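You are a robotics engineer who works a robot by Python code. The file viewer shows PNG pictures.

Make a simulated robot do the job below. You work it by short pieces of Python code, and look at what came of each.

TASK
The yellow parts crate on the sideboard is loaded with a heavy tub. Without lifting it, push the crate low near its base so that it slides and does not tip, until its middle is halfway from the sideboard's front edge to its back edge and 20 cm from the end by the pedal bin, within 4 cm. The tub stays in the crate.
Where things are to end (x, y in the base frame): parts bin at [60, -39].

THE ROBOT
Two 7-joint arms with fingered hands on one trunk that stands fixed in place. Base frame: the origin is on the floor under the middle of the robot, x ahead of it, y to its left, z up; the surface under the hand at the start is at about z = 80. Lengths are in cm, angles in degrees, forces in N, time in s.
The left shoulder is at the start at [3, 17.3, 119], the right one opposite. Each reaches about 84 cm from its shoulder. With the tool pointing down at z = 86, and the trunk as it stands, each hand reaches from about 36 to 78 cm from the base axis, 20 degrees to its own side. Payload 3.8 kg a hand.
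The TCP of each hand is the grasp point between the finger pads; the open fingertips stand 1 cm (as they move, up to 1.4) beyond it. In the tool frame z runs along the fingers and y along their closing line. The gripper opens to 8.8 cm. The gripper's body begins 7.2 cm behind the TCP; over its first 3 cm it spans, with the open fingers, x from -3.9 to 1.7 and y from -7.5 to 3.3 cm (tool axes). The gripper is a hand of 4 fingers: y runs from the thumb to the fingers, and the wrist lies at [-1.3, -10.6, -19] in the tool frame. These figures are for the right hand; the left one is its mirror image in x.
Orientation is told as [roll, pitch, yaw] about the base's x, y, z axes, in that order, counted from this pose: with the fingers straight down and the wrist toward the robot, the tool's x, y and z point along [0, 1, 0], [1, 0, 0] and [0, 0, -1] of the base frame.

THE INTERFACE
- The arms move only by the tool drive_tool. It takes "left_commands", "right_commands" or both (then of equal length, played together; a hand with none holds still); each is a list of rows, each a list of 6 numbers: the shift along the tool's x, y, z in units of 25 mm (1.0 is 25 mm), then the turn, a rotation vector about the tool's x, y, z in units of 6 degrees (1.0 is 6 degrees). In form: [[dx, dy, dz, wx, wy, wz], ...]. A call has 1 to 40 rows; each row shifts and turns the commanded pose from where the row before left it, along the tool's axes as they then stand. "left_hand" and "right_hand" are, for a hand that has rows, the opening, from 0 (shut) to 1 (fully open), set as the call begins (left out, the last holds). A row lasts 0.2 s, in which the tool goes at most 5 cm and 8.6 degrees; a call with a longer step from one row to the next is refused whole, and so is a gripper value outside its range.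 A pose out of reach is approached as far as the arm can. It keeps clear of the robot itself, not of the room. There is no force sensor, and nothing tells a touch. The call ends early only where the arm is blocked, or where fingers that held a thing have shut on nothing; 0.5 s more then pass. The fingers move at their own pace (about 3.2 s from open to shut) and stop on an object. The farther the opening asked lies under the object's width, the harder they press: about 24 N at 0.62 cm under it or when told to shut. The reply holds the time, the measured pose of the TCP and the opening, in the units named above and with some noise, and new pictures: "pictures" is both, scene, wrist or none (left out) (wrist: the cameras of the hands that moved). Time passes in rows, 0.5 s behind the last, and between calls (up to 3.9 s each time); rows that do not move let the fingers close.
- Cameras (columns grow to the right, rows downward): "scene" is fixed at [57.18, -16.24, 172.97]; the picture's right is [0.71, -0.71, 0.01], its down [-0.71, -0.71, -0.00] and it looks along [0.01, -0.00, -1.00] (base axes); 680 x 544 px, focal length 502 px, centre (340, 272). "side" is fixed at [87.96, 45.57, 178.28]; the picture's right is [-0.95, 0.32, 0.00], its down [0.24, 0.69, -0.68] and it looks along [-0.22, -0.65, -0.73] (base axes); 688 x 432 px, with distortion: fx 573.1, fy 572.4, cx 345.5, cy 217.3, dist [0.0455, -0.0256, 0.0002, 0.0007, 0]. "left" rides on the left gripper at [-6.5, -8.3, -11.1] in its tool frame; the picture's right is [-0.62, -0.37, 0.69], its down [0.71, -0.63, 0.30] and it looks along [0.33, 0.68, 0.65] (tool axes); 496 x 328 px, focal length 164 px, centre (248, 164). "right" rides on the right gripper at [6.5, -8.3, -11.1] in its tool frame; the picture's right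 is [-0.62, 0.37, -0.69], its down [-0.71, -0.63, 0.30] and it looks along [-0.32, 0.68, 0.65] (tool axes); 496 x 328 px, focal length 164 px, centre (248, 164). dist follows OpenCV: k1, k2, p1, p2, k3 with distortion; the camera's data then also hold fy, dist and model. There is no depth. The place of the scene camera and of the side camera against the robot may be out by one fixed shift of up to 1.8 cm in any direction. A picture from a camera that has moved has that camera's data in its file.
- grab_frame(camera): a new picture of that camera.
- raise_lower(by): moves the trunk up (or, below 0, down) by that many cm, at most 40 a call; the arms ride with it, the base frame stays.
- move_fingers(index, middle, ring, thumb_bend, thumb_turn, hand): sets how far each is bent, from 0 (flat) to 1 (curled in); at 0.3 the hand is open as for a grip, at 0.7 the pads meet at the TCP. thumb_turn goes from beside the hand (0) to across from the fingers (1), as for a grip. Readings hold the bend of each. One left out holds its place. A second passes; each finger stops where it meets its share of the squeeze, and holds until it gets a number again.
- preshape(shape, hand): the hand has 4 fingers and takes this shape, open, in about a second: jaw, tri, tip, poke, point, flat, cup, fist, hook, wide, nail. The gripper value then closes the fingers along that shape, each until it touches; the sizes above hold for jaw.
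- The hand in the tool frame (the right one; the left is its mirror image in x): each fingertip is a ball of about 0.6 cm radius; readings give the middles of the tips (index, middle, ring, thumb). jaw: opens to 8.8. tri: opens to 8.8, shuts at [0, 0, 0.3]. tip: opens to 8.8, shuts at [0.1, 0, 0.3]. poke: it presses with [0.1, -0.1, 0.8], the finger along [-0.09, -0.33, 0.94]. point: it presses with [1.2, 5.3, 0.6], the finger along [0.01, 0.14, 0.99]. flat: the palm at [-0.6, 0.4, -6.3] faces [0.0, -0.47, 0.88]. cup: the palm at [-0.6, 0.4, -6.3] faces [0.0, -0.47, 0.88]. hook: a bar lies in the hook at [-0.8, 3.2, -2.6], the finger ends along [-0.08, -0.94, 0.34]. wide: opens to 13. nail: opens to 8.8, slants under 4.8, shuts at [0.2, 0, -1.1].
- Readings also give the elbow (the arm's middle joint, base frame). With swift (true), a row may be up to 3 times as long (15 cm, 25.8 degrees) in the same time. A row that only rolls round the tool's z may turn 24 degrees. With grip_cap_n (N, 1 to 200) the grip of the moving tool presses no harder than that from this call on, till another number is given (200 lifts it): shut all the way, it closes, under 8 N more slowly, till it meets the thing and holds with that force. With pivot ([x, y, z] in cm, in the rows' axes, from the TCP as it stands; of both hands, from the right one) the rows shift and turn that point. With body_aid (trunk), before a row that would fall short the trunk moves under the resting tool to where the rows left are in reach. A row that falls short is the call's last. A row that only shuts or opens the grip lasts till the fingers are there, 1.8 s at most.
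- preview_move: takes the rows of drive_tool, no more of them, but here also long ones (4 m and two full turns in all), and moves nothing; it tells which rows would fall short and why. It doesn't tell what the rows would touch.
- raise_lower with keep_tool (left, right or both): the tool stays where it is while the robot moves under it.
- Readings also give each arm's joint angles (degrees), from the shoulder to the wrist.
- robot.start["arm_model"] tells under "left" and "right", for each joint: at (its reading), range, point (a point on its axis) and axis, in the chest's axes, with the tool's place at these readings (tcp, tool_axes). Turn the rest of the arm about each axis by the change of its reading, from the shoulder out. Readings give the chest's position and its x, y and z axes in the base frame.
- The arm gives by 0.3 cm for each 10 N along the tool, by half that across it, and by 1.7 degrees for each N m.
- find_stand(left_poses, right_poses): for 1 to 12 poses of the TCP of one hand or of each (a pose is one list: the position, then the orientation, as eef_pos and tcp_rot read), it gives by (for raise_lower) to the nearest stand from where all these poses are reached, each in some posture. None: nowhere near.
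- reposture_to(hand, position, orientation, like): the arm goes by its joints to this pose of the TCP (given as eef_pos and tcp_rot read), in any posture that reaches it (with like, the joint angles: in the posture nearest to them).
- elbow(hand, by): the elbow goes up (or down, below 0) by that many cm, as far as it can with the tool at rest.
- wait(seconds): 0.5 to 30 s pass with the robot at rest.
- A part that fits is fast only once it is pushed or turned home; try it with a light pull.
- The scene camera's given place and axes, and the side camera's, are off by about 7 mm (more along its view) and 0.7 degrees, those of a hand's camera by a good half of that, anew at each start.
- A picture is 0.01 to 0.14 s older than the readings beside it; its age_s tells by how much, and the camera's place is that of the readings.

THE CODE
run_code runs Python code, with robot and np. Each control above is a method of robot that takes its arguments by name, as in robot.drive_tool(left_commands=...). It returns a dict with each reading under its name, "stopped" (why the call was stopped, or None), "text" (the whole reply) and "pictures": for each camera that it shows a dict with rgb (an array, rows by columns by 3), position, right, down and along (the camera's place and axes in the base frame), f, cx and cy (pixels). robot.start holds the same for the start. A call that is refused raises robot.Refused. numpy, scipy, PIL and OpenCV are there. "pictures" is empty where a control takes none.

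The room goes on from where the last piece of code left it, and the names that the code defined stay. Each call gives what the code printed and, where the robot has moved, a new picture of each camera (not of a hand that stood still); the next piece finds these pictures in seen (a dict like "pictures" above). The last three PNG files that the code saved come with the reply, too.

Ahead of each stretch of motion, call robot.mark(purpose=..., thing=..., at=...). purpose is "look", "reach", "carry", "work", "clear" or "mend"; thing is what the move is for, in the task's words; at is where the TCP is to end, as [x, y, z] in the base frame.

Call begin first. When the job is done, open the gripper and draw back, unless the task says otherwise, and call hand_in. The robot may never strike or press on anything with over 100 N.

Request:
begin()

```text
The code runs in /workdir/runs/start0.
clock: 0.0
left_eef_pos: [48.5, 4.85, 105.0]
left_tcp_rot: [0.0, -0.1, 0.1]
left_width: 8.75
left_shape: jaw
left_bend: [0.3, 0.3, 0.3, 0.3, 0.97]
left_fingertips: [[-0.4, 4.9, 0.16], [0.9, 5.03, 0.28], [2.31, 5.04, -0.01], [-0.01, -5.01, 0.02]]
left_joint angles: [-28.1, 32.1, -10.2, 120.5, -97.7, 23.0, 106.1]
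left_elbow: [21.2, 17.89, 146.08]
right_eef_pos: [40.25, -41.04, 105.88]
right_tcp_rot: [0.0, 0.0, 0.0]
right_width: 8.75
right_shape: jaw
right_bend: [0.3, 0.3, 0.3, 0.3, 0.97]
right_fingertips: [[0.49, 4.89, 0.22], [-0.93, 4.95, 0.26], [-2.31, 5.02, 0.08], [-0.03, -4.98, 0.14]]
right_joint angles: [45.2, 10.7, 7.1, 120.3, 43.3, 11.8, -85.2]
right_elbow: [9.97, -34.15, 145.84]
trunk travel left (down, up): [-19.6, 39.4]
chest position: [0.09, 0.04, 118.93]
chest axes: [[1.0, 0.0004, -0.0002], [-0.0004, 1.0, 0.0001], [0.0002, -0.0001, 1.0]]
at 0 s; pictures: scene, right, left, side
```

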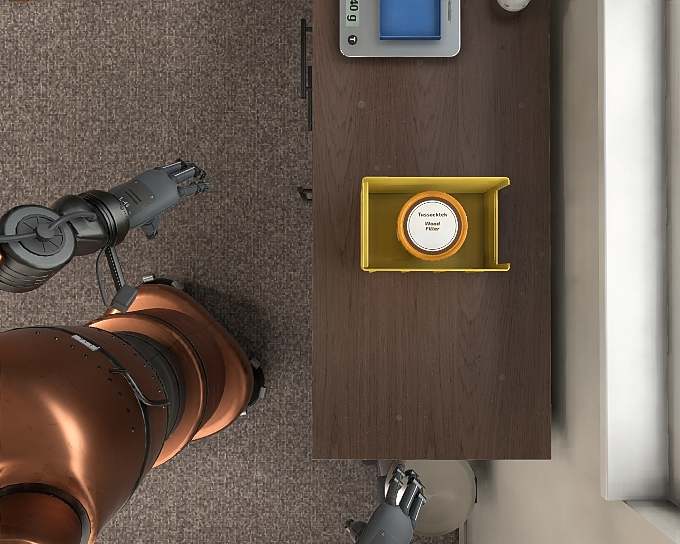

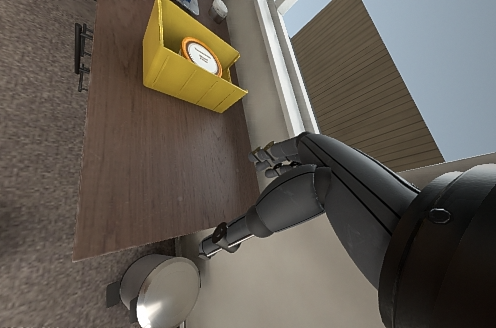

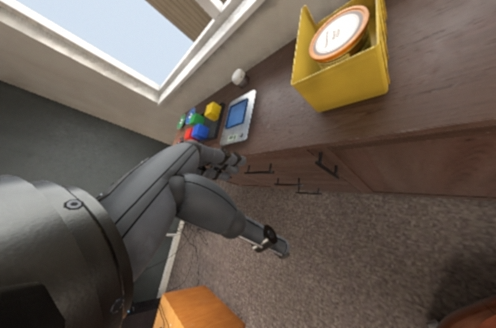

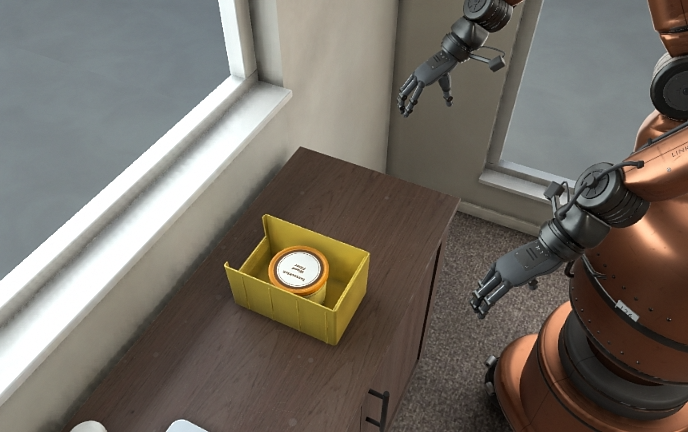

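```python
from PIL import Image
import cv2, json
S=robot.start
print(S.keys())
for k,v in S['pictures'].items():
    print(k,{a:(b if a!='rgb' else b.shape) for a,b in v.items()})
    Image.fromarray(v['rgb']).save(f'/workdir/runs/start0/s_{k}.jpg',quality=98)
print(S['arm_model'])
def crop(img,box,s,name):
    im=Image.fromarray(img).crop(box); im=im.resize((im.width*s,im.height*s),Image.BICUBIC); im.save(name)
crop(S['pictures']['scene']['rgb'],(340,160,540,290),6,'a.png')
crop(S['pictures']['side']['rgb'],(205,195,395,365),6,'b.png')
crop(S['pictures']['right']['rgb'],(120,0,270,130),6,'c.png')
```

```text
dict_keys(['stopped', 'text', 'clock', 'left_eef_pos', 'left_tcp_rot', 'left_width', 'left_shape', 'left_bend', 'left_fingertips', 'left_joint angles', 'left_elbow', 'right_eef_pos', 'right_tcp_rot', 'right_width', 'right_shape', 'right_bend', 'right_fingertips', 'right_joint angles', 'right_elbow', 'trunk travel left (down, up)', 'chest position', 'chest axes', 'pictures', 'arm_model'])
scene {'position': array([ 57.18, -16.24, 172.97]), 'right': array([ 0.7074, -0.7068,  0.0073]), 'down': array([-7.068e-01, -7.074e-01, -4.000e-04]), 'along': array([ 0.0054, -0.0049, -1.    ]), 'f': 502.1, 'cx': 340.0, 'cy': 272.0, 'age_s': 0.019, 'rgb': (544, 680, 3)}
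right {'position': array([ 31.89, -34.59, 117.1 ]), 'right': array([ 0.3697, -0.6186,  0.6933]), 'down': array([-0.6288, -0.7158, -0.3034]), 'along': array([ 0.684 , -0.3238, -0.6538]), 'f': 163.8, 'cx': 248.0, 'cy': 164.0, 'age_s': 0.044, 'rgb': (328, 496, 3)}
left {'position': array([ 40.12,  -1.82, 116.1 ]), 'right': array([-0.3677, -0.6196, -0.6934]), 'down': array([-0.6308,  0.7141, -0.3036]), 'along': array([ 0.6834,  0.3257, -0.6534]), 'f': 163.8, 'cx': 248.0, 'cy': 164.0, 'age_s': 0.045, 'rgb': (328, 496, 3)}
side {'position': array([ 87.96,  45.57, 178.28]), 'right': array([-0.9461,  0.3239,  0.    ]), 'down': array([ 0.2361,  0.6896, -0.6846]), 'along': array([-0.2218, -0.6477, -0.7289]), 'f': 573.1, 'cx': 345.5, 'cy': 217.3, 'fy': 572.4, 'dist': array([ 0.0455, -0.0256,  0.0002,  0.0007,  0.    ]), 'model': 'radial', 'age_s': 0.022, 'rgb': (432, 688, 3)}
{'left': {'at': [-28.07, 32.09, -10.16, 120.49, -97.73, 22.95, 106.13], 'range': [[-129.0, 129.0], [-84.0, 118.0], [-147.0, 147.0], [2.0, 147.0], [-164.0, 164.0], [-115.0, 115.0], [-172.0, 172.0]], 'point': [[2.98, 11.93, -14.83], [2.97, 17.36, 0.03], [7.5, 17.9, 8.55], [20.99, 17.73, 27.0], [28.35, 13.61, 21.33], [37.82, 6.03, 5.13], [42.03, 6.03, -0.46]], 'axis': [[-0.0002, 0.343, 0.9394], [0.4706, 0.8289, -0.3025], [-0.4686, -0.0558, -0.8817], [0.3314, 0.914, -0.2339], [-0.468, 0.3745, 0.8005], [0.7673, -0.2773, 0.5783], [-0.602, -0.0002, 0.7985]], 'slides': [False, False, False, False, False, False, False], 'tcp': [48.41, 4.77, -13.85], 'tool_axes': [[-0.0005, 1.0, -0.0001], [1.0, 0.0005, 0.0002], [0.0002, -0.0001, -1.0]]}, 'right': {'at': [45.17, 10.7, 7.08, 120.31, 43.26, 11.79, -85.17], 'range': [[-129.0, 129.0], [-84.0, 118.0], [-147.0, 147.0], [2.0, 147.0], [-164.0, 164.0], [-115.0, 115.0], [-172.0, 172.0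]], 'point': [[2.98, -11.91, -14.83], [2.97, -17.33, 0.03], [4.24, -21.79, 8.52], [9.94, -33.97, 26.99], [17.47, -38.22, 21.65], [29.67, -42.34, 6.04], [33.88, -42.34, 0.45]], 'axis': [[0.0002, 0.3428, -0.9394], [0.7091, 0.6623, 0.2419], [0.1307, -0.4605, 0.878], [0.6183, 0.7301, 0.2909], [0.6031, -0.2034, -0.7714], [0.7957, 0.0847, 0.5998], [0.6019, 0.0002, -0.7986]], 'slides': [False, False, False, False, False, False, False], 'tcp': [40.26, -41.08, -12.94], 'tool_axes': [[-0.0005, 1.0, -0.0001], [1.0, 0.0005, 0.0001], [0.0001, -0.0001, -1.0]]}}
at 0 s; pictures: a.png, b.png, c.png
```

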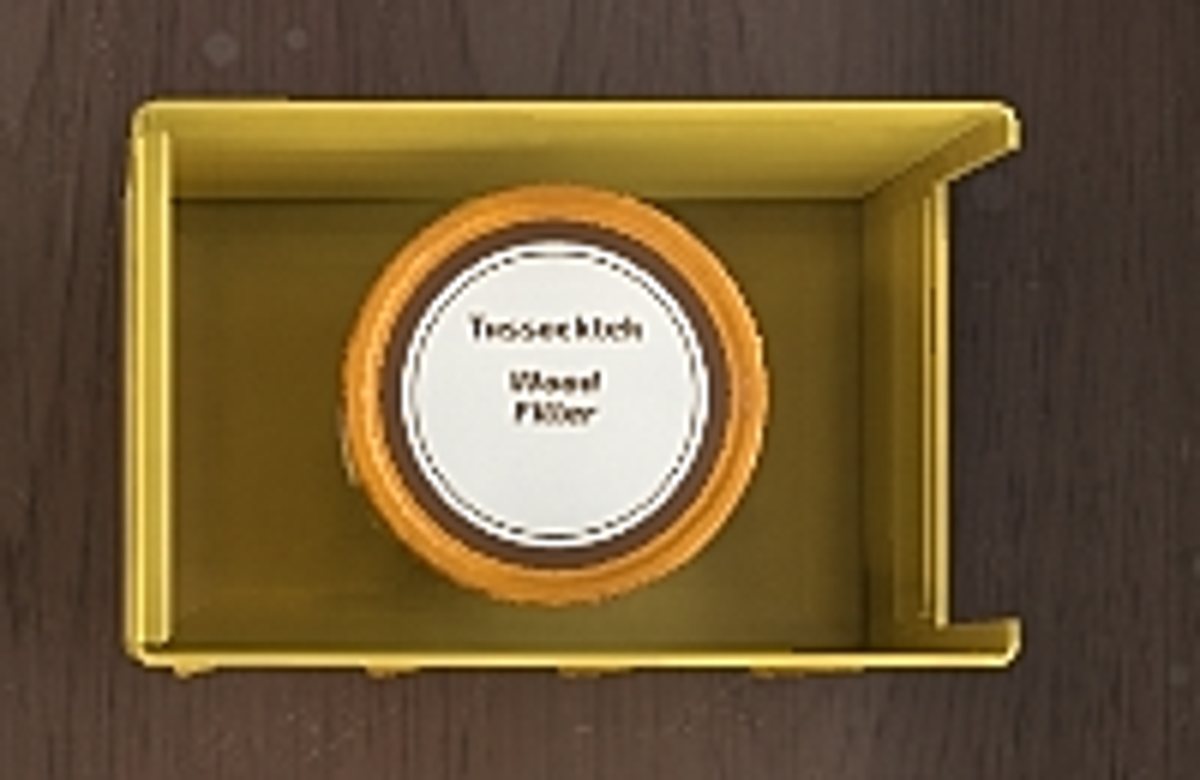

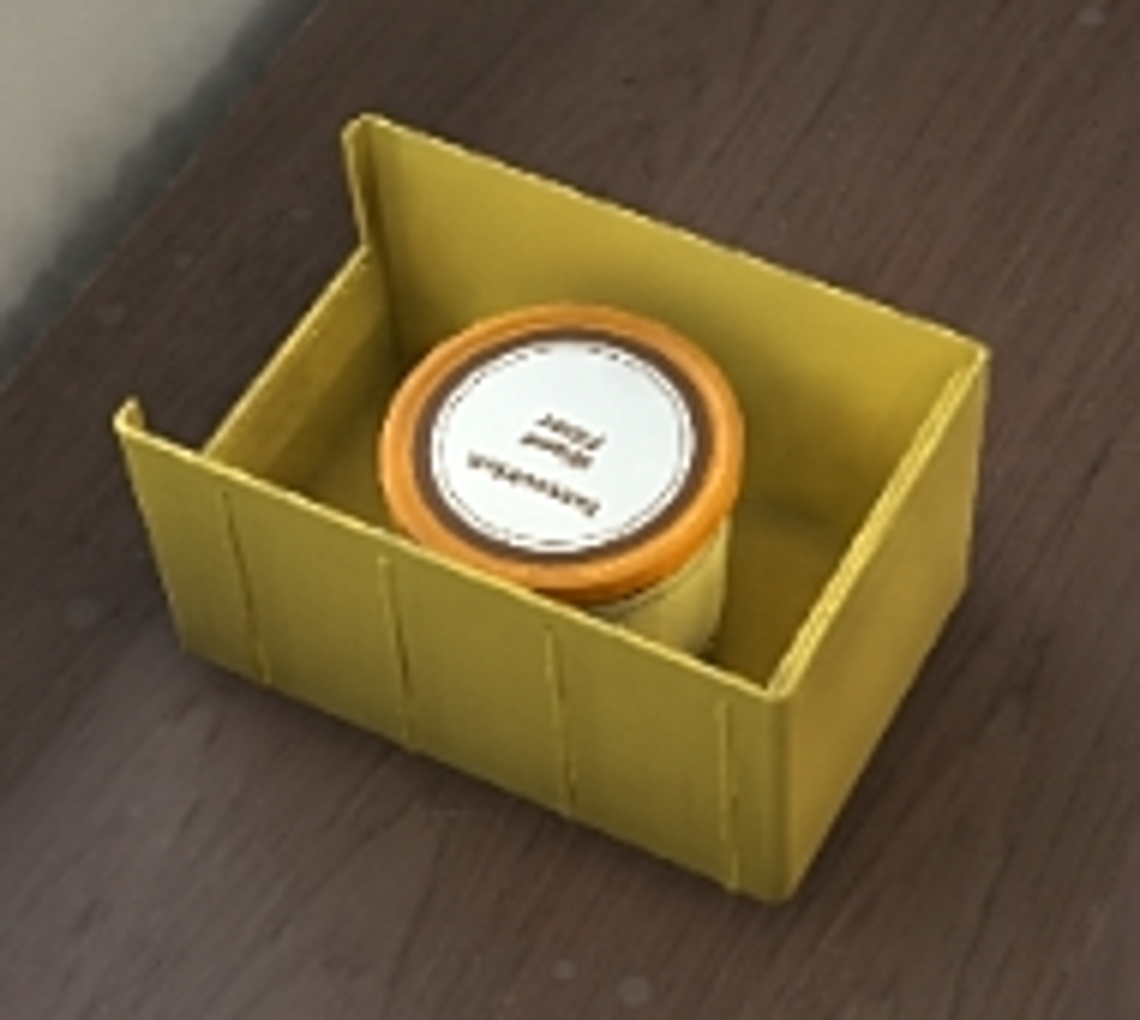

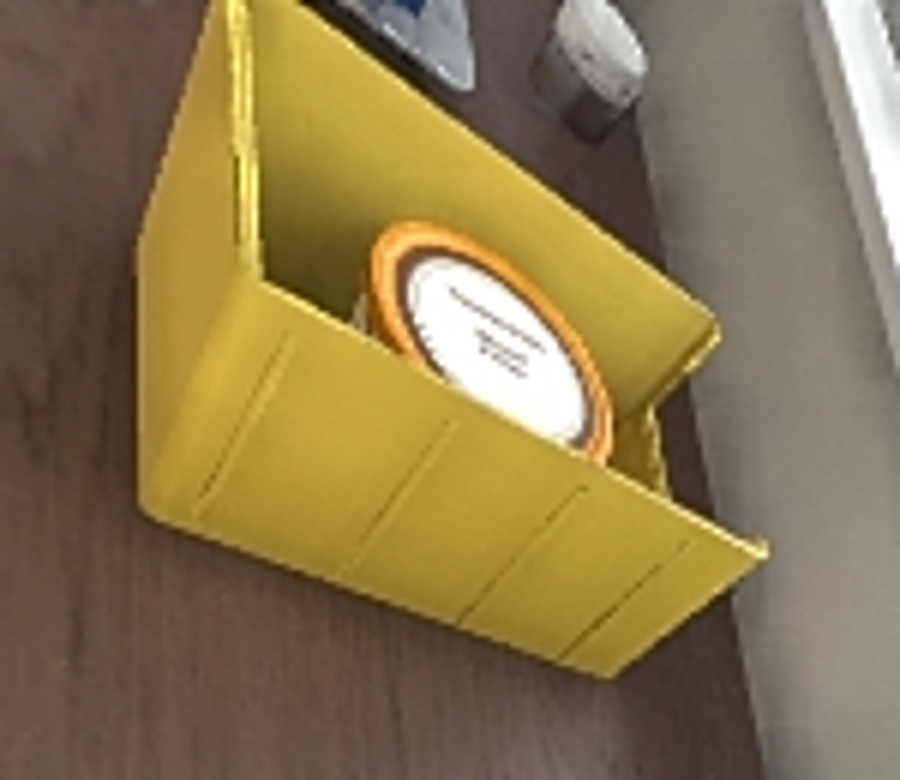

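```python
P=S['pictures']
def ray(c,u,v):
    if 'dist' in c:
        K=np.array([[c['f'],0,c['cx']],[0,c['fy'],c['cy']],[0,0,1]])
        x,y=cv2.undistortPoints(np.array([[[u,v]]],float),K,np.array(c['dist']))[0,0]
    else:
        x=(u-c['cx'])/c['f'];y=(v-c['cy'])/c['f']
    d=np.array(c['along'])+x*np.array(c['right'])+y*np.array(c['down'])
    return np.array(c['position']),d/np.linalg.norm(d)
def onz(c,u,v,z):
    o,d=ray(c,u,v);return o+d*(z-o[2])/d[2]
def tri(*rs):
    A=np.zeros((3,3));b=np.zeros(3)
    for o,d in rs:
        M=np.eye(3)-np.outer(d,d);A+=M;b+=M@o
    p=np.linalg.solve(A,b)
    return p.round(2),[round(np.linalg.norm(np.cross(p-o,d)),2) for o,d in rs]
def proj(c,p):
    q=np.array(p)-np.array(c['position']);z=q@c['along'];x=q@c['right']/z;y=q@c['down']/z
    if 'dist' in c:
        k1,k2,p1,p2,k3=c['dist'];r=x*x+y*y;f=1+k1*r+k2*r*r
        x,y=x*f+2*p1*x*y+p2*(r+2*x*x),y*f+p1*(r+2*y*y)+2*p2*x*y
        return np.array([c['cx']+c['f']*x,c['cy']+c['fy']*y])
    return np.array([c['cx']+c['f']*x,c['cy']+c['f']*y])
sc=lambda x,y:(340+x/6,160+y/6)
sd=lambda x,y:(205+x/6,195+y/6)
rt=lambda x,y:(120+x/6,y/6)
U=np.array([1,-1,0])/2**.5; V=np.array([1,1,0])/2**.5   # U front->back, V along the sideboard away from the pedal bin
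def uv(p):return np.array([p@U,p@V,p[2]]).round(2)
def pr(n,t):print(n,t,uv(t[0]))
pr('front end corner',tri(ray(P['scene'],312,459.5),ray(P['side'],460,198.5),ray(P['right'],72.5,261)))
pr('back end corner',tri(ray(P['scene'],551,459.5),ray(P['side'],301,147)))
pr('top front-near',tri(ray(P['scene'],*sc(133,660)),ray(P['side'],*sd(988,348)),ray(P['right'],*rt(252,280))))
pr('top front-far',tri(ray(P['scene'],*sc(137,105)),ray(P['side'],*sd(780,700))))
pr('top back-near',tri(ray(P['scene'],*sc(1015,660)),ray(P['side'],*sd(360,117)),ray(P['right'],*rt(765,553))))
pr('top back-far',tri(ray(P['scene'],*sc(1015,107)),ray(P['side'],*sd(116,425)),ray(P['right'],*rt(718,325))))
pr('bot front-near',tri(ray(P['side'],*sd(968,583)),ray(P['right'],*rt(145,510))))
pr('tub',tri(ray(P['scene'],*sc(555,394)),ray(P['side'],*sd(563,446))))
for z in (79,80,81):
    print(z,[uv(onz(P['scene'],*q,z)) for q in [(312,459.5),(551,459.5),(313,0),(549,0),sc(865,200),sc(170,200),(340,57),(461,57),(513,12)]])
    print('  side',[uv(onz(P['side'],*q,z)) for q in [sd(785,902),sd(185,648),sd(968,583),(460,198.5),(301,147)]])
    print('  right',[uv(onz(P['right'],*q,z)) for q in [rt(145,510),rt(612,680),rt(138,240),(72.5,261)]])
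print(uv(np.array([60,-39,80])))
crop(P['left']['rgb'],(270,0,420,130),6,'a.png')
crop(P['scene']['rgb'],(0,0,680,544),2,'b.png')
crop(P['side']['rgb'],(380,0,688,340),4,'c.png')
```

```text
front end corner (array([ 30.31, -36.93,  81.88]), [np.float64(0.32), np.float64(0.6), np.float64(0.54)]) [47.55 -4.68 81.88]
back end corner (array([ 60.97, -68.7 ,  80.84]), [np.float64(0.25), np.float64(0.25)]) [91.69 -5.47 80.84]
top front-near (array([ 60.45, -19.17,  93.11]), [np.float64(0.3), np.float64(0.51), np.float64(0.26)]) [56.3  29.19 93.11]
top front-far (array([71.02, -8.72, 93.45]), [np.float64(0.29), np.float64(0.29)]) [56.38 44.05 93.45]
top back-near (array([ 77.08, -35.48,  92.96]), [np.float64(0.13), np.float64(0.71), np.float64(0.68)]) [79.59 29.42 92.96]
top back-far (array([ 87.51, -25.29,  92.66]), [np.float64(0.16), np.float64(0.59), np.float64(0.46)]) [79.76 44.   92.66]
bot front-near (array([ 60.94, -19.02,  80.98]), [np.float64(0.37), np.float64(0.37)]) [56.54 29.64 80.98]
tub (array([ 74.04, -22.14,  90.46]), [np.float64(0.28), np.float64(0.28)]) [68.01 36.7  90.46]
79 [array([47.38, -6.09, 79.  ]), array([92.22, -6.19, 79.  ]), array([47.53, 79.88, 79.  ]), array([91.82, 80.07, 79.  ]), array([79.63, 43.75, 79.  ]), array([57.9 , 43.71, 79.  ]), array([52.58, 69.23, 79.  ]), array([75.27, 69.31, 79.  ]), array([85.05, 77.79, 79.  ])]
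  side [array([57.53, 42.47, 79.  ]), array([80.71, 42.69, 79.  ]), array([57.47, 28.27, 79.  ]), array([48.62, -7.32, 79.  ]), array([93.12, -7.34, 79.  ])]
  right [array([56.66, 31.28, 79.  ]), array([80.14, 30.89, 79.  ]), array([56.57, 45.79, 79.  ]), array([47.02, -4.8 , 79.  ])]
80 [array([47.43, -5.72, 80.  ]), array([91.79, -5.82, 80.  ]), array([47.57, 79.33, 80.  ]), array([91.4 , 79.53, 80.  ]), array([79.34, 43.59, 80.  ]), array([57.84, 43.56, 80.  ]), array([52.58, 68.8 , 80.  ]), array([75.03, 68.88, 80.  ]), array([84.69, 77.27, 80.  ])]
  side [array([57.26, 42.99, 80.  ]), array([80.2 , 43.21, 80.  ]), array([57.19, 28.94, 80.  ]), array([48.43, -6.3 , 80.  ]), array([92.49, -6.32, 80.  ])]
  right [array([56.41, 30.41, 80.  ]), array([79.27, 30.03, 80.  ]), array([56.32, 44.53, 80.  ]), array([47.02, -4.73, 80.  ])]
81 [array([47.47, -5.35, 81.  ]), array([91.36, -5.45, 81.  ]), array([47.62, 78.79, 81.  ]), array([90.97, 78.98, 81.  ]), array([79.04, 43.43, 81.  ]), array([57.77, 43.4 , 81.  ]), array([52.57, 68.37, 81.  ]), array([74.78, 68.45, 81.  ]), array([84.34, 76.75, 81.  ])]
  side [array([56.98, 43.52, 81.  ]), array([79.69, 43.73, 81.  ]), array([56.92, 29.6 , 81.  ]), array([48.24, -5.28, 81.  ]), array([91.85, -5.29, 81.  ])]
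  right [array([56.16, 29.53, 81.  ]), array([78.4 , 29.17, 81.  ]), array([56.07, 43.28, 81.  ]), array([47.02, -4.65, 81.  ])]
[70.   14.85 80.  ]
at 0 s; pictures: a.png, b.png, c.png
```

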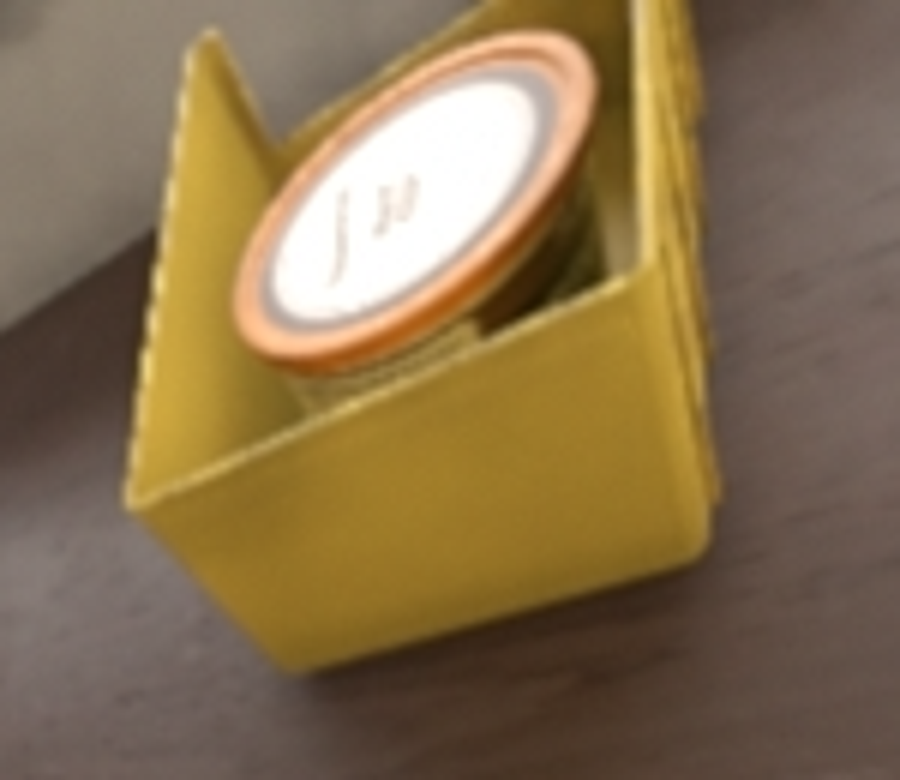

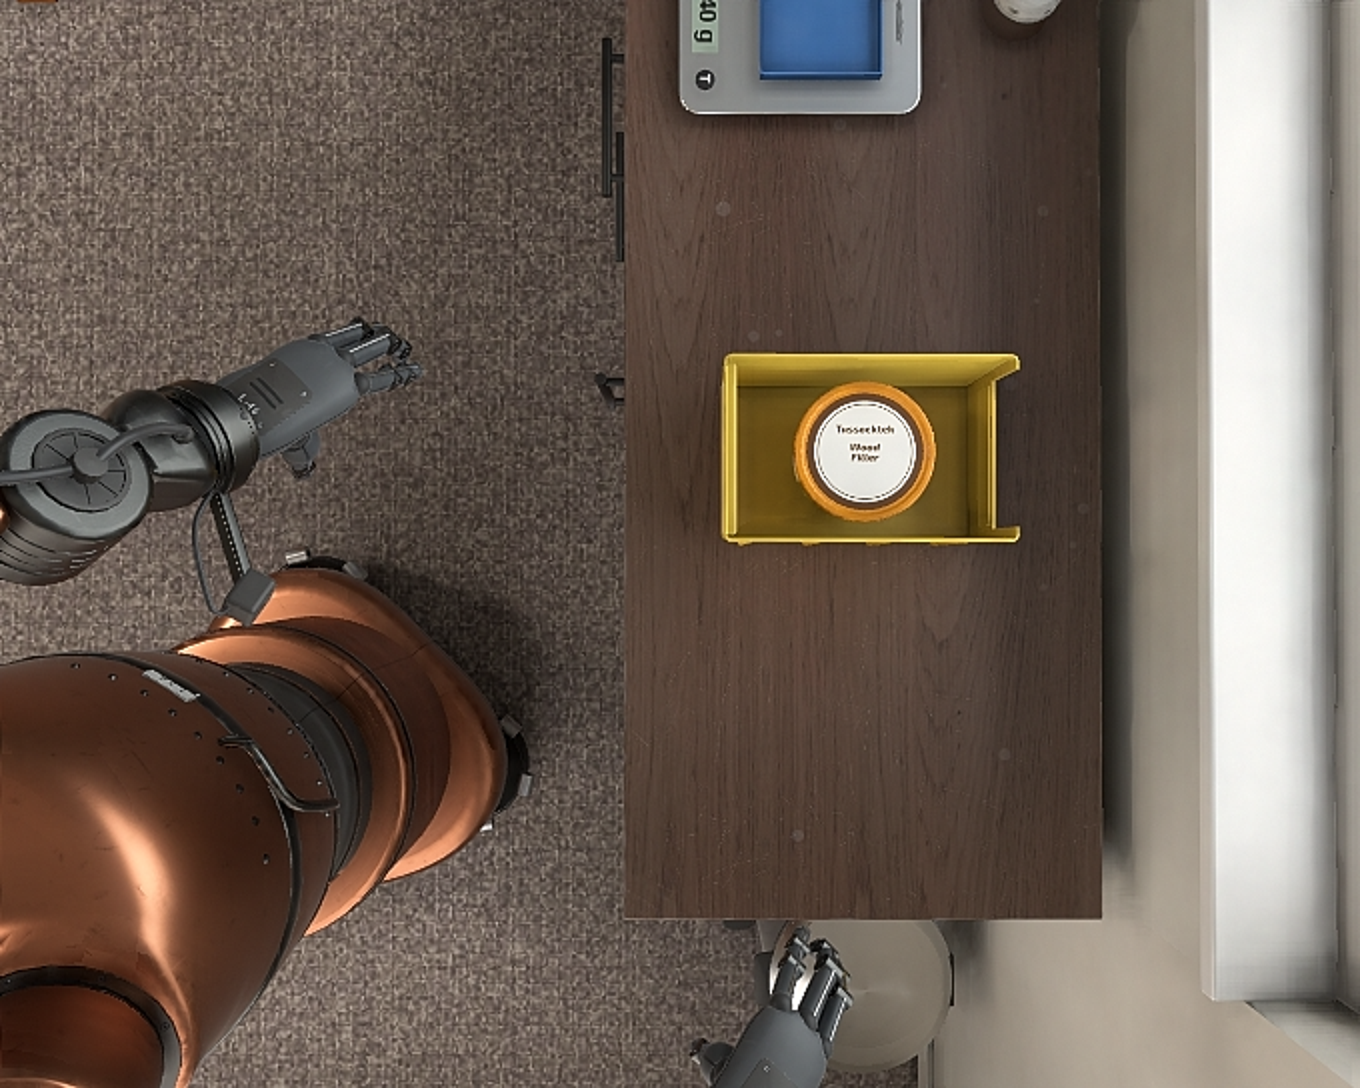

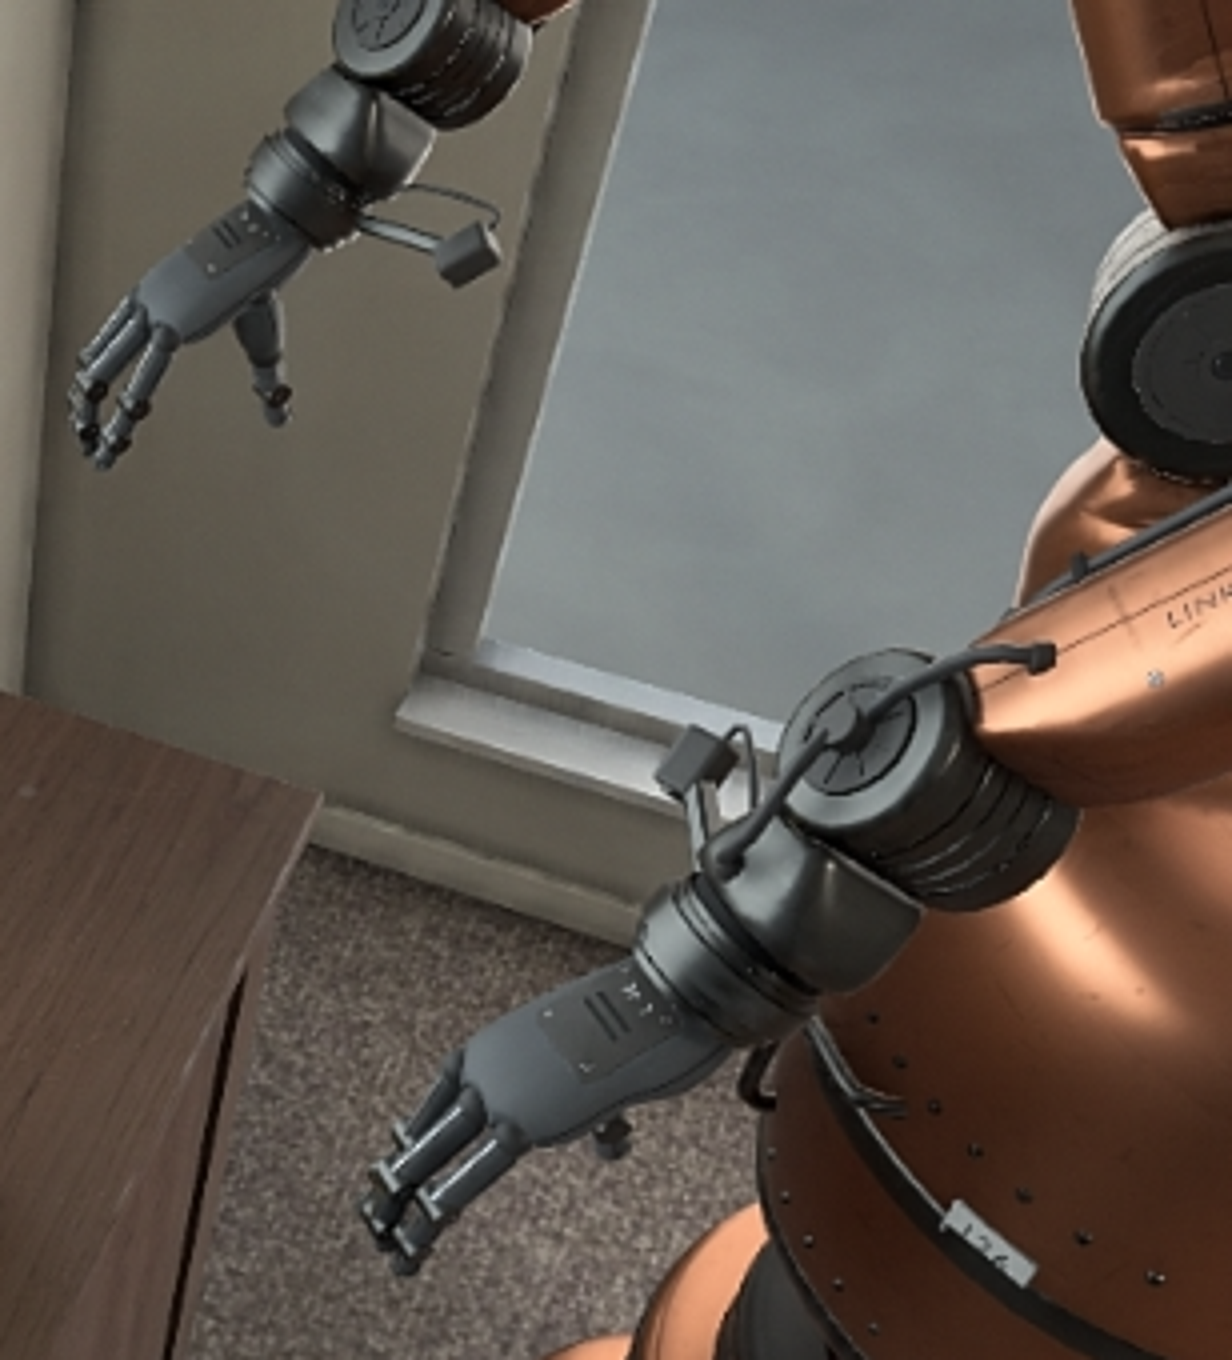

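```python
from scipy.spatial.transform import Rotation as Rot
from PIL import ImageDraw
R0=np.array([[0,1,0],[1,0,0],[0,0,-1]],float).T
def Rof(rpy): return Rot.from_euler('xyz',rpy,degrees=True).as_matrix()@R0
def rpyof(R): return Rot.from_matrix(R@R0.T).as_euler('xyz',degrees=True)
def tips(r,h): return np.array(r[h+'_eef_pos'])+np.array(r[h+'_fingertips'])@Rof(r[h+'_tcp_rot']).T
def cropm(c,box,s,pts=(),gain=1.0):
    a=np.clip(c['rgb'].astype(float)*gain,0,255).astype(np.uint8)
    im=Image.fromarray(a).crop(box); im=im.resize((im.width*s,im.height*s),Image.BICUBIC); d=ImageDraw.Draw(im)
    for p in pts:
        q=(proj(c,p)-np.array(box[:2]))*s; d.ellipse([q[0]-3,q[1]-3,q[0]+3,q[1]+3],outline=(255,0,0))
    return im
W=Image.new('RGB',(1440,1440))
W.paste(cropm(P['scene'],(130,152,220,242),8,tips(S,'left'),1.6),(0,0))
W.paste(cropm(P['scene'],(340,454,430,544),8,tips(S,'right'),1.6),(720,0))
W.paste(cropm(P['side'],(460,240,550,330),8,tips(S,'left'),1.6),(0,720))
W.paste(cropm(P['side'],(385,40,475,130),8,tips(S,'right'),1.6),(720,720))
W.save('a.png')
cropm(P['right'],(0,0,496,328),3,tips(S,'right'),1.3).save('b.png')
cropm(P['left'],(0,0,496,328),3,tips(S,'left'),1.1).save('c.png')
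AM=S['arm_model']
def fk(h,q,chest=np.array([0.09,0.04,118.93])):
    m=AM[h];R=np.eye(3);t=np.zeros(3);pts=[]
    for i in range(7):
        p=np.array(m['point'][i]);pts.append(R@p+t+chest)
        Ri=Rot.from_rotvec(np.array(m['axis'][i])/np.linalg.norm(m['axis'][i])*np.radians(q[i]-m['at'][i])).as_matrix()
        t=t+R@(p-Ri@p);R=R@Ri
    return R@np.array(m['tcp'])+t+chest,R@np.array(m['tool_axes']).T,np.array(pts)
for e in (2,5,10,15,20,25,30,40):
    q=list(AM['left']['at']);q[3]=e;_,_,pt=fk('left',q);print(e,np.linalg.norm(pt[5]-pt[1]).round(2))
```

```text
2 62.12
5 62.26
10 62.39
15 62.4
20 62.3
25 62.08
30 61.73
40 60.7
at 0 s; pictures: a.png, b.png, c.png
```

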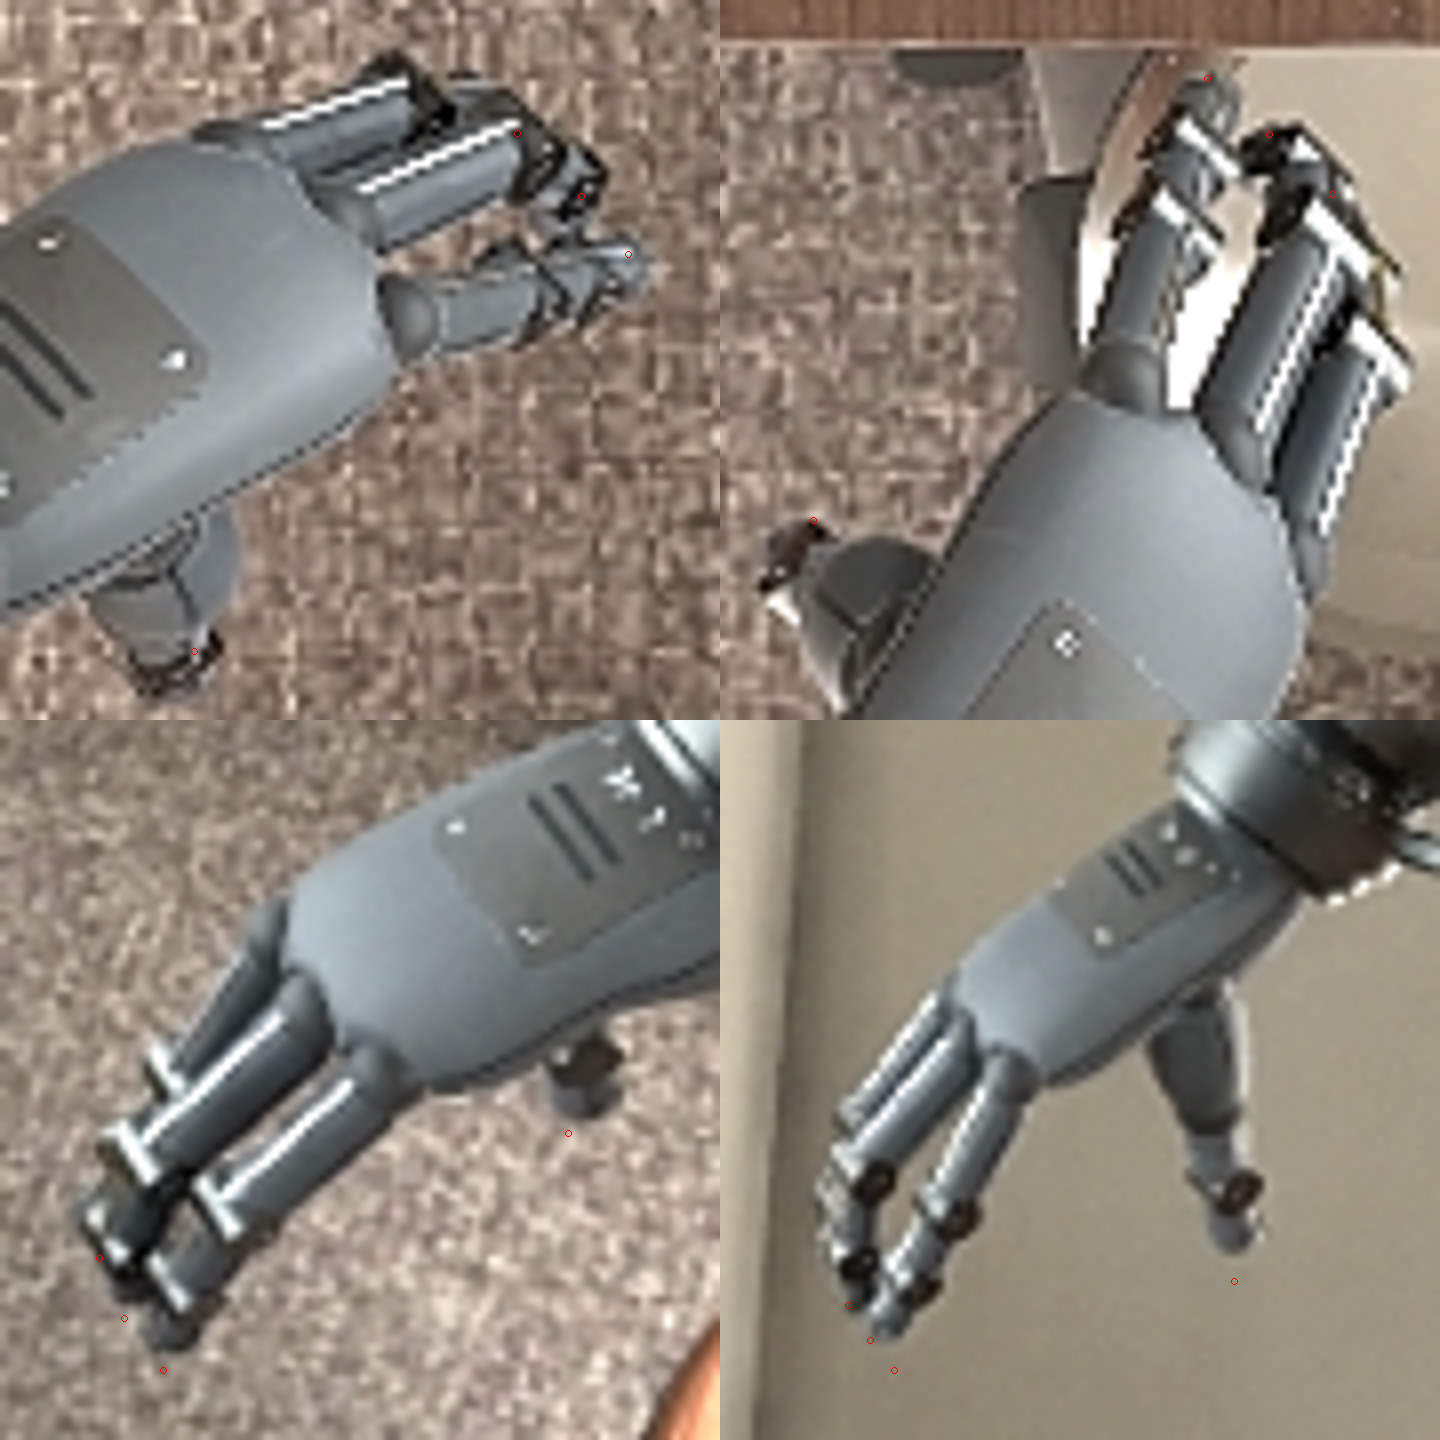

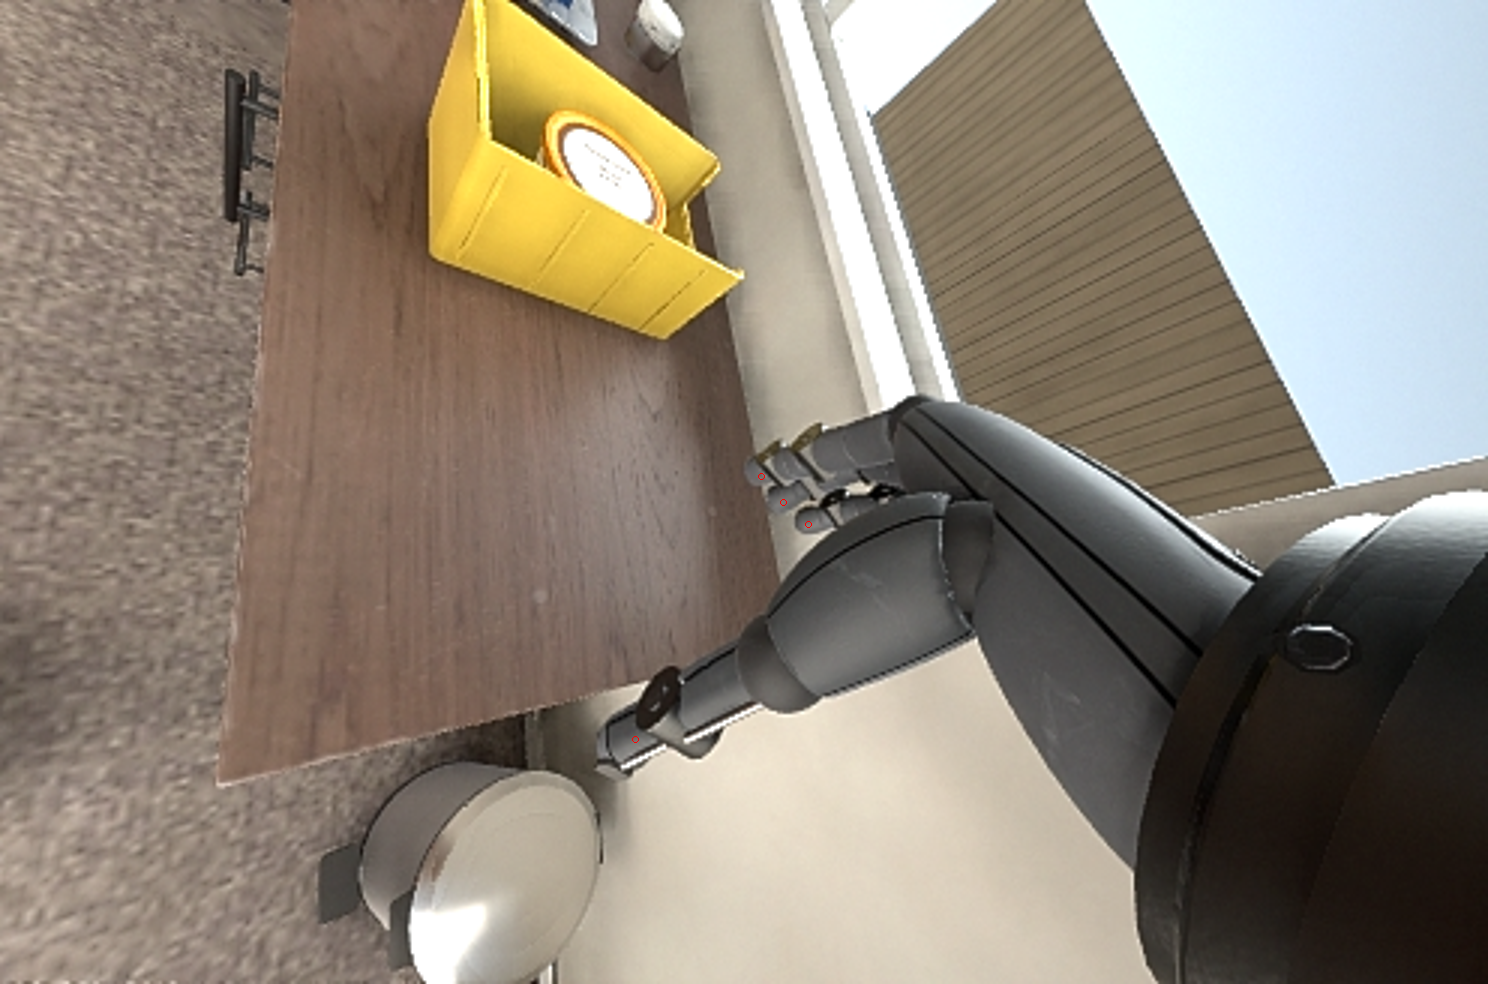

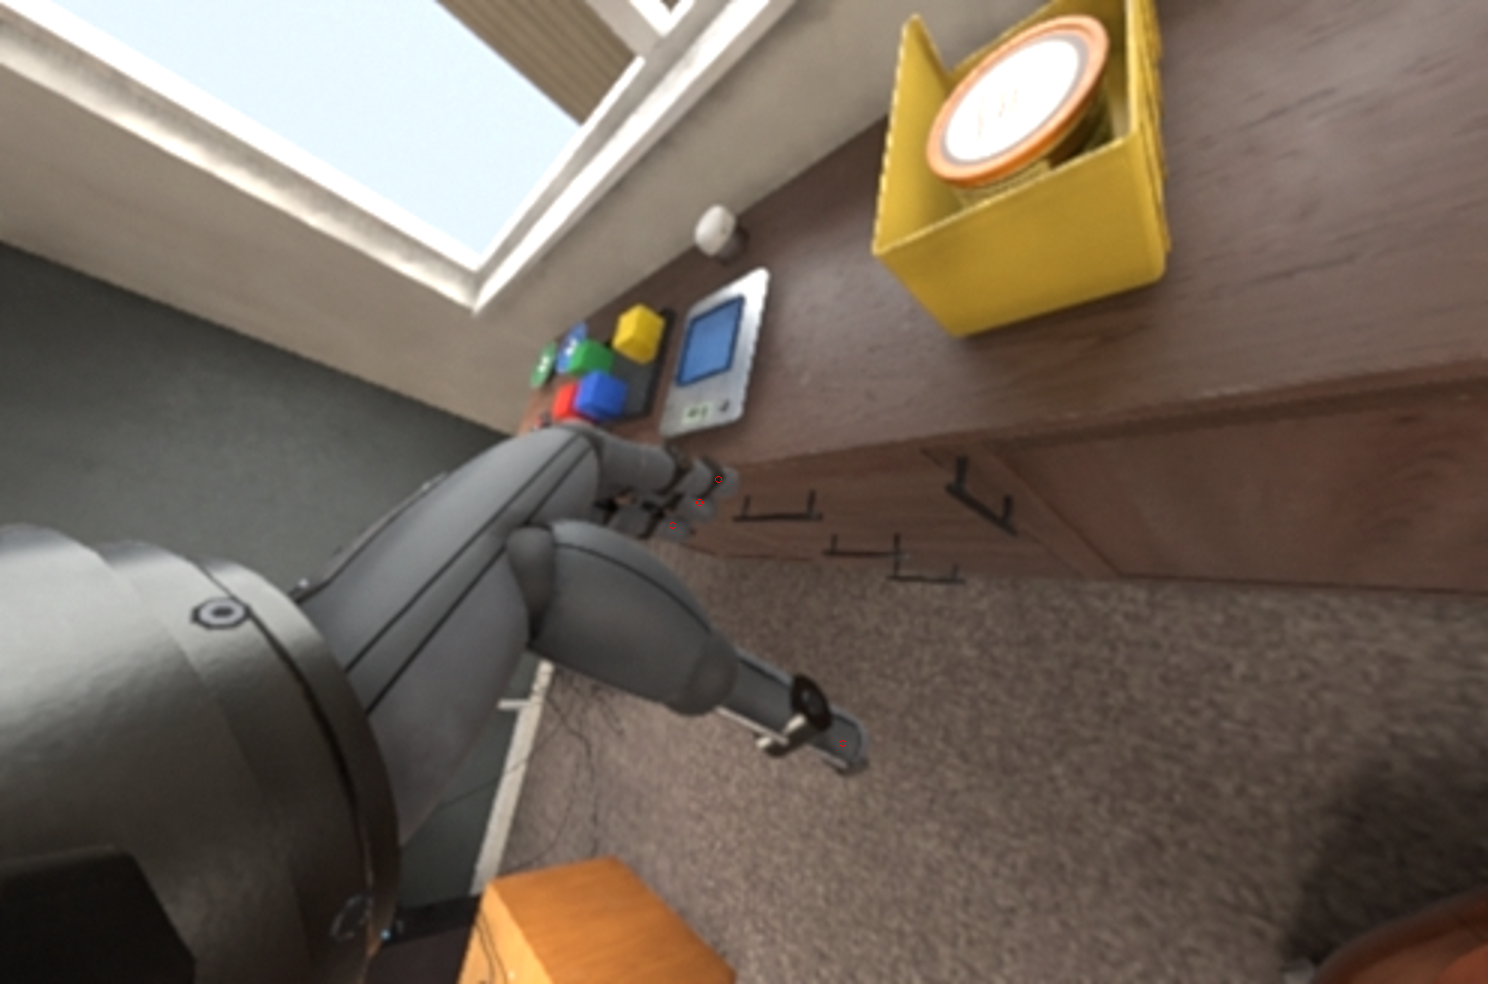

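```python
from scipy.optimize import least_squares
lf=lambda x,y:(270+x/6,y/6)
obs={ # name: {cam:(u,v)}
'fe':{'scene':(312.3,459.3),'side':(460.5,198.3),'right':(72.7,261.3)},
'be':{'scene':(551,459.5),'side':(301,147)},
'tfn':{'scene':sc(133,660),'side':sd(985,350),'right':rt(250,280),'left':lf(655,268)},
'tff':{'scene':sc(139,107),'side':sd(780,698),'left':lf(130,505)},
'tbn':{'scene':sc(1015,660),'side':sd(362,117),'right':rt(765,553)},
'tbf':{'scene':sc(1013,108),'side':sd(117,425),'right':rt(718,325),'left':lf(197,35)},
'bfn':{'side':sd(968,583),'right':rt(148,512),'left':lf(705,555)},
'bff':{'side':sd(785,900),'left':lf(290,672)},
'bbf':{'side':sd(185,648)},
'bbn':{'right':rt(612,680)},
'tub':{'scene':sc(555,394),'side':sd(563,446),'left':lf(415,203)},
}
tl,tr=tips(S,'left'),tips(S,'right')
known=[('scene',tl[0],(130+620/8,152+268/8)),('scene',tr[0],(340+(1208-720)/8,454+102/8)),
('side',tl[0],(460+170/8,240+(1322-720)/8)),('side',tl[3],(460+578/8,240+(1088-720)/8)),
('side',tr[0],(385+(890-720)/8,40+(1318-720)/8)),('side',tr[3],(385+(1230-720)/8,40+(1228-720)/8)),
('right',tr[0],(760/3,472/3)),('right',tr[1],(783/3,500/3)),('right',tr[2],(808/3,521/3)),('right',tr[3],(630/3,742/3)),
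('left',tl[0],(724/3,481/3)),('left',tl[1],(703/3,506/3)),('left',tl[3],(840/3,740/3))]
cams=['scene','side','left','right'];names=list(obs)
def adj(c,d):
    c=dict(c);R=Rot.from_rotvec(np.radians(d[3:6])).as_matrix()
    c['position']=np.array(c['position'])+d[:3]
    for k in('right','down','along'):c[k]=R@np.array(c[k])
    return c
def unpack(x):
    D={c:x[6*i:6*i+6].copy() for i,c in enumerate(cams)}
    for c in('scene','side'):D[c][:3]+=x[24:27]
    return D,{n:x[29+3*i:32+3*i] for i,n in enumerate(names)}
def res(x):
    D,X=unpack(x);C={c:adj(P[c],D[c]) for c in cams};r=[]
    for n in names:
        for c,q in obs[n].items(): r+=list((proj(C[c],X[n])-q)/0.8)
        if n[0] in'fb': r.append((X[n][2]-x[27])/0.05)
        elif n!='tub': r.append((X[n][2]-x[28])/0.05)
    for k in('fn','ff','bn','bf'): r+=list((X['t'+k]-X['b'+k])[:2]/0.3)
    for c,p,q in known:r+=list((proj(C[c],p)-q)/1.2)
    for i,c in enumerate(cams):
        s=1 if i<2 else .55
        r+=list(x[6*i:6*i+3]/(.55*s))+list(x[6*i+3:6*i+6]/(.45*s))
    r+=list(x[24:27]/.8)
    return np.array(r)
x0=np.r_[np.zeros(27),80,92,np.concatenate([onz(P[list(obs[n])[0]],*list(obs[n].values())[0],92 if n[0]=='t' else 80) for n in names])]
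so=least_squares(res,x0);D,X=unpack(so.x)
cov=np.linalg.inv(so.jac.T@so.jac)
print(so.cost,so.x[27:29],np.sqrt(np.diag(cov))[27:29]);print({c:D[c].round(2) for c in cams})
for n in names:print(n,uv(X[n]))
def xyz(u,v,z):return u*U+v*V+np.array([0,0,z])
Z=np.array([0,0,1.])
AX=np.array([0,.602,.7985]);PN=np.array([0,-.7985,.602])
def Rleft(yaw,slope,roll=0):
    # hand axis along +U turned CCW by yaw, sloping down; palm toward -V; roll>0 turns the palm upward
    h=np.cos(np.radians(yaw))*U+np.sin(np.radians(yaw))*V
    a=np.cos(np.radians(slope))*h-np.sin(np.radians(slope))*Z
    n=np.cross(h,Z);up=np.cross(n,a)
    n=np.cos(np.radians(roll))*n+np.sin(np.radians(roll))*up
    return np.c_[a,n,np.cross(a,n)]@np.c_[AX,PN,np.cross(AX,PN)].T
tipT=np.array([.9,2.8,.5])
for u in (63,64,65,66,67):
    R=Rleft(-2,15);p=xyz(u,45,84)-R@tipT
    w=p+R@np.array([1.3,-10.6,-19])
    print(u,uv(w),np.linalg.norm(w-[3.06,17.4,99.4]).round(2),rpyof(R).round(1),robot.find_stand(left_poses=[list(p)+list(rpyof(R))])['text'][:300])
```

```text
81.68100863350652 [80.55821445 92.75083144] [0.21896205 0.15534511]
{'scene': array([ 0.31, -1.1 , -0.9 ,  0.81,  0.09, -0.36]), 'side': array([ 0.52, -1.98, -1.27,  0.68,  0.31, -0.56]), 'left': array([-0.24, -0.22,  0.49, -0.26, -0.16,  0.06]), 'right': array([ 0.07, -0.18, -0.13,  0.01, -0.2 ,  0.04])}
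fe [47.33 -4.72 80.56]
be [90.56 -4.9  80.55]
tfn [56.31 29.46 92.74]
tff [56.43 43.96 92.76]
tbn [79.26 29.36 92.75]
tbf [79.37 43.78 92.76]
bfn [56.5  29.74 80.56]
bff [56.63 43.48 80.56]
bbf [79.06 43.58 80.56]
bbn [79.13 29.51 80.56]
tub [67.92 36.5  89.46]
63 [40.11 46.84 89.73] 60.56 [-77.9   9.    6.9] by: None
64 [41.11 46.84 89.73] 61.39 [-77.9   9.    6.9] by: None
65 [42.11 46.84 89.73] 62.22 [-77.9   9.    6.9] by: None
66 [43.11 46.84 89.73] 63.07 [-77.9   9.    6.9] by: None
67 [44.11 46.84 89.73] 63.91 [-77.9   9.    6.9] by: None
at 0 s; pictures: scene, side
```

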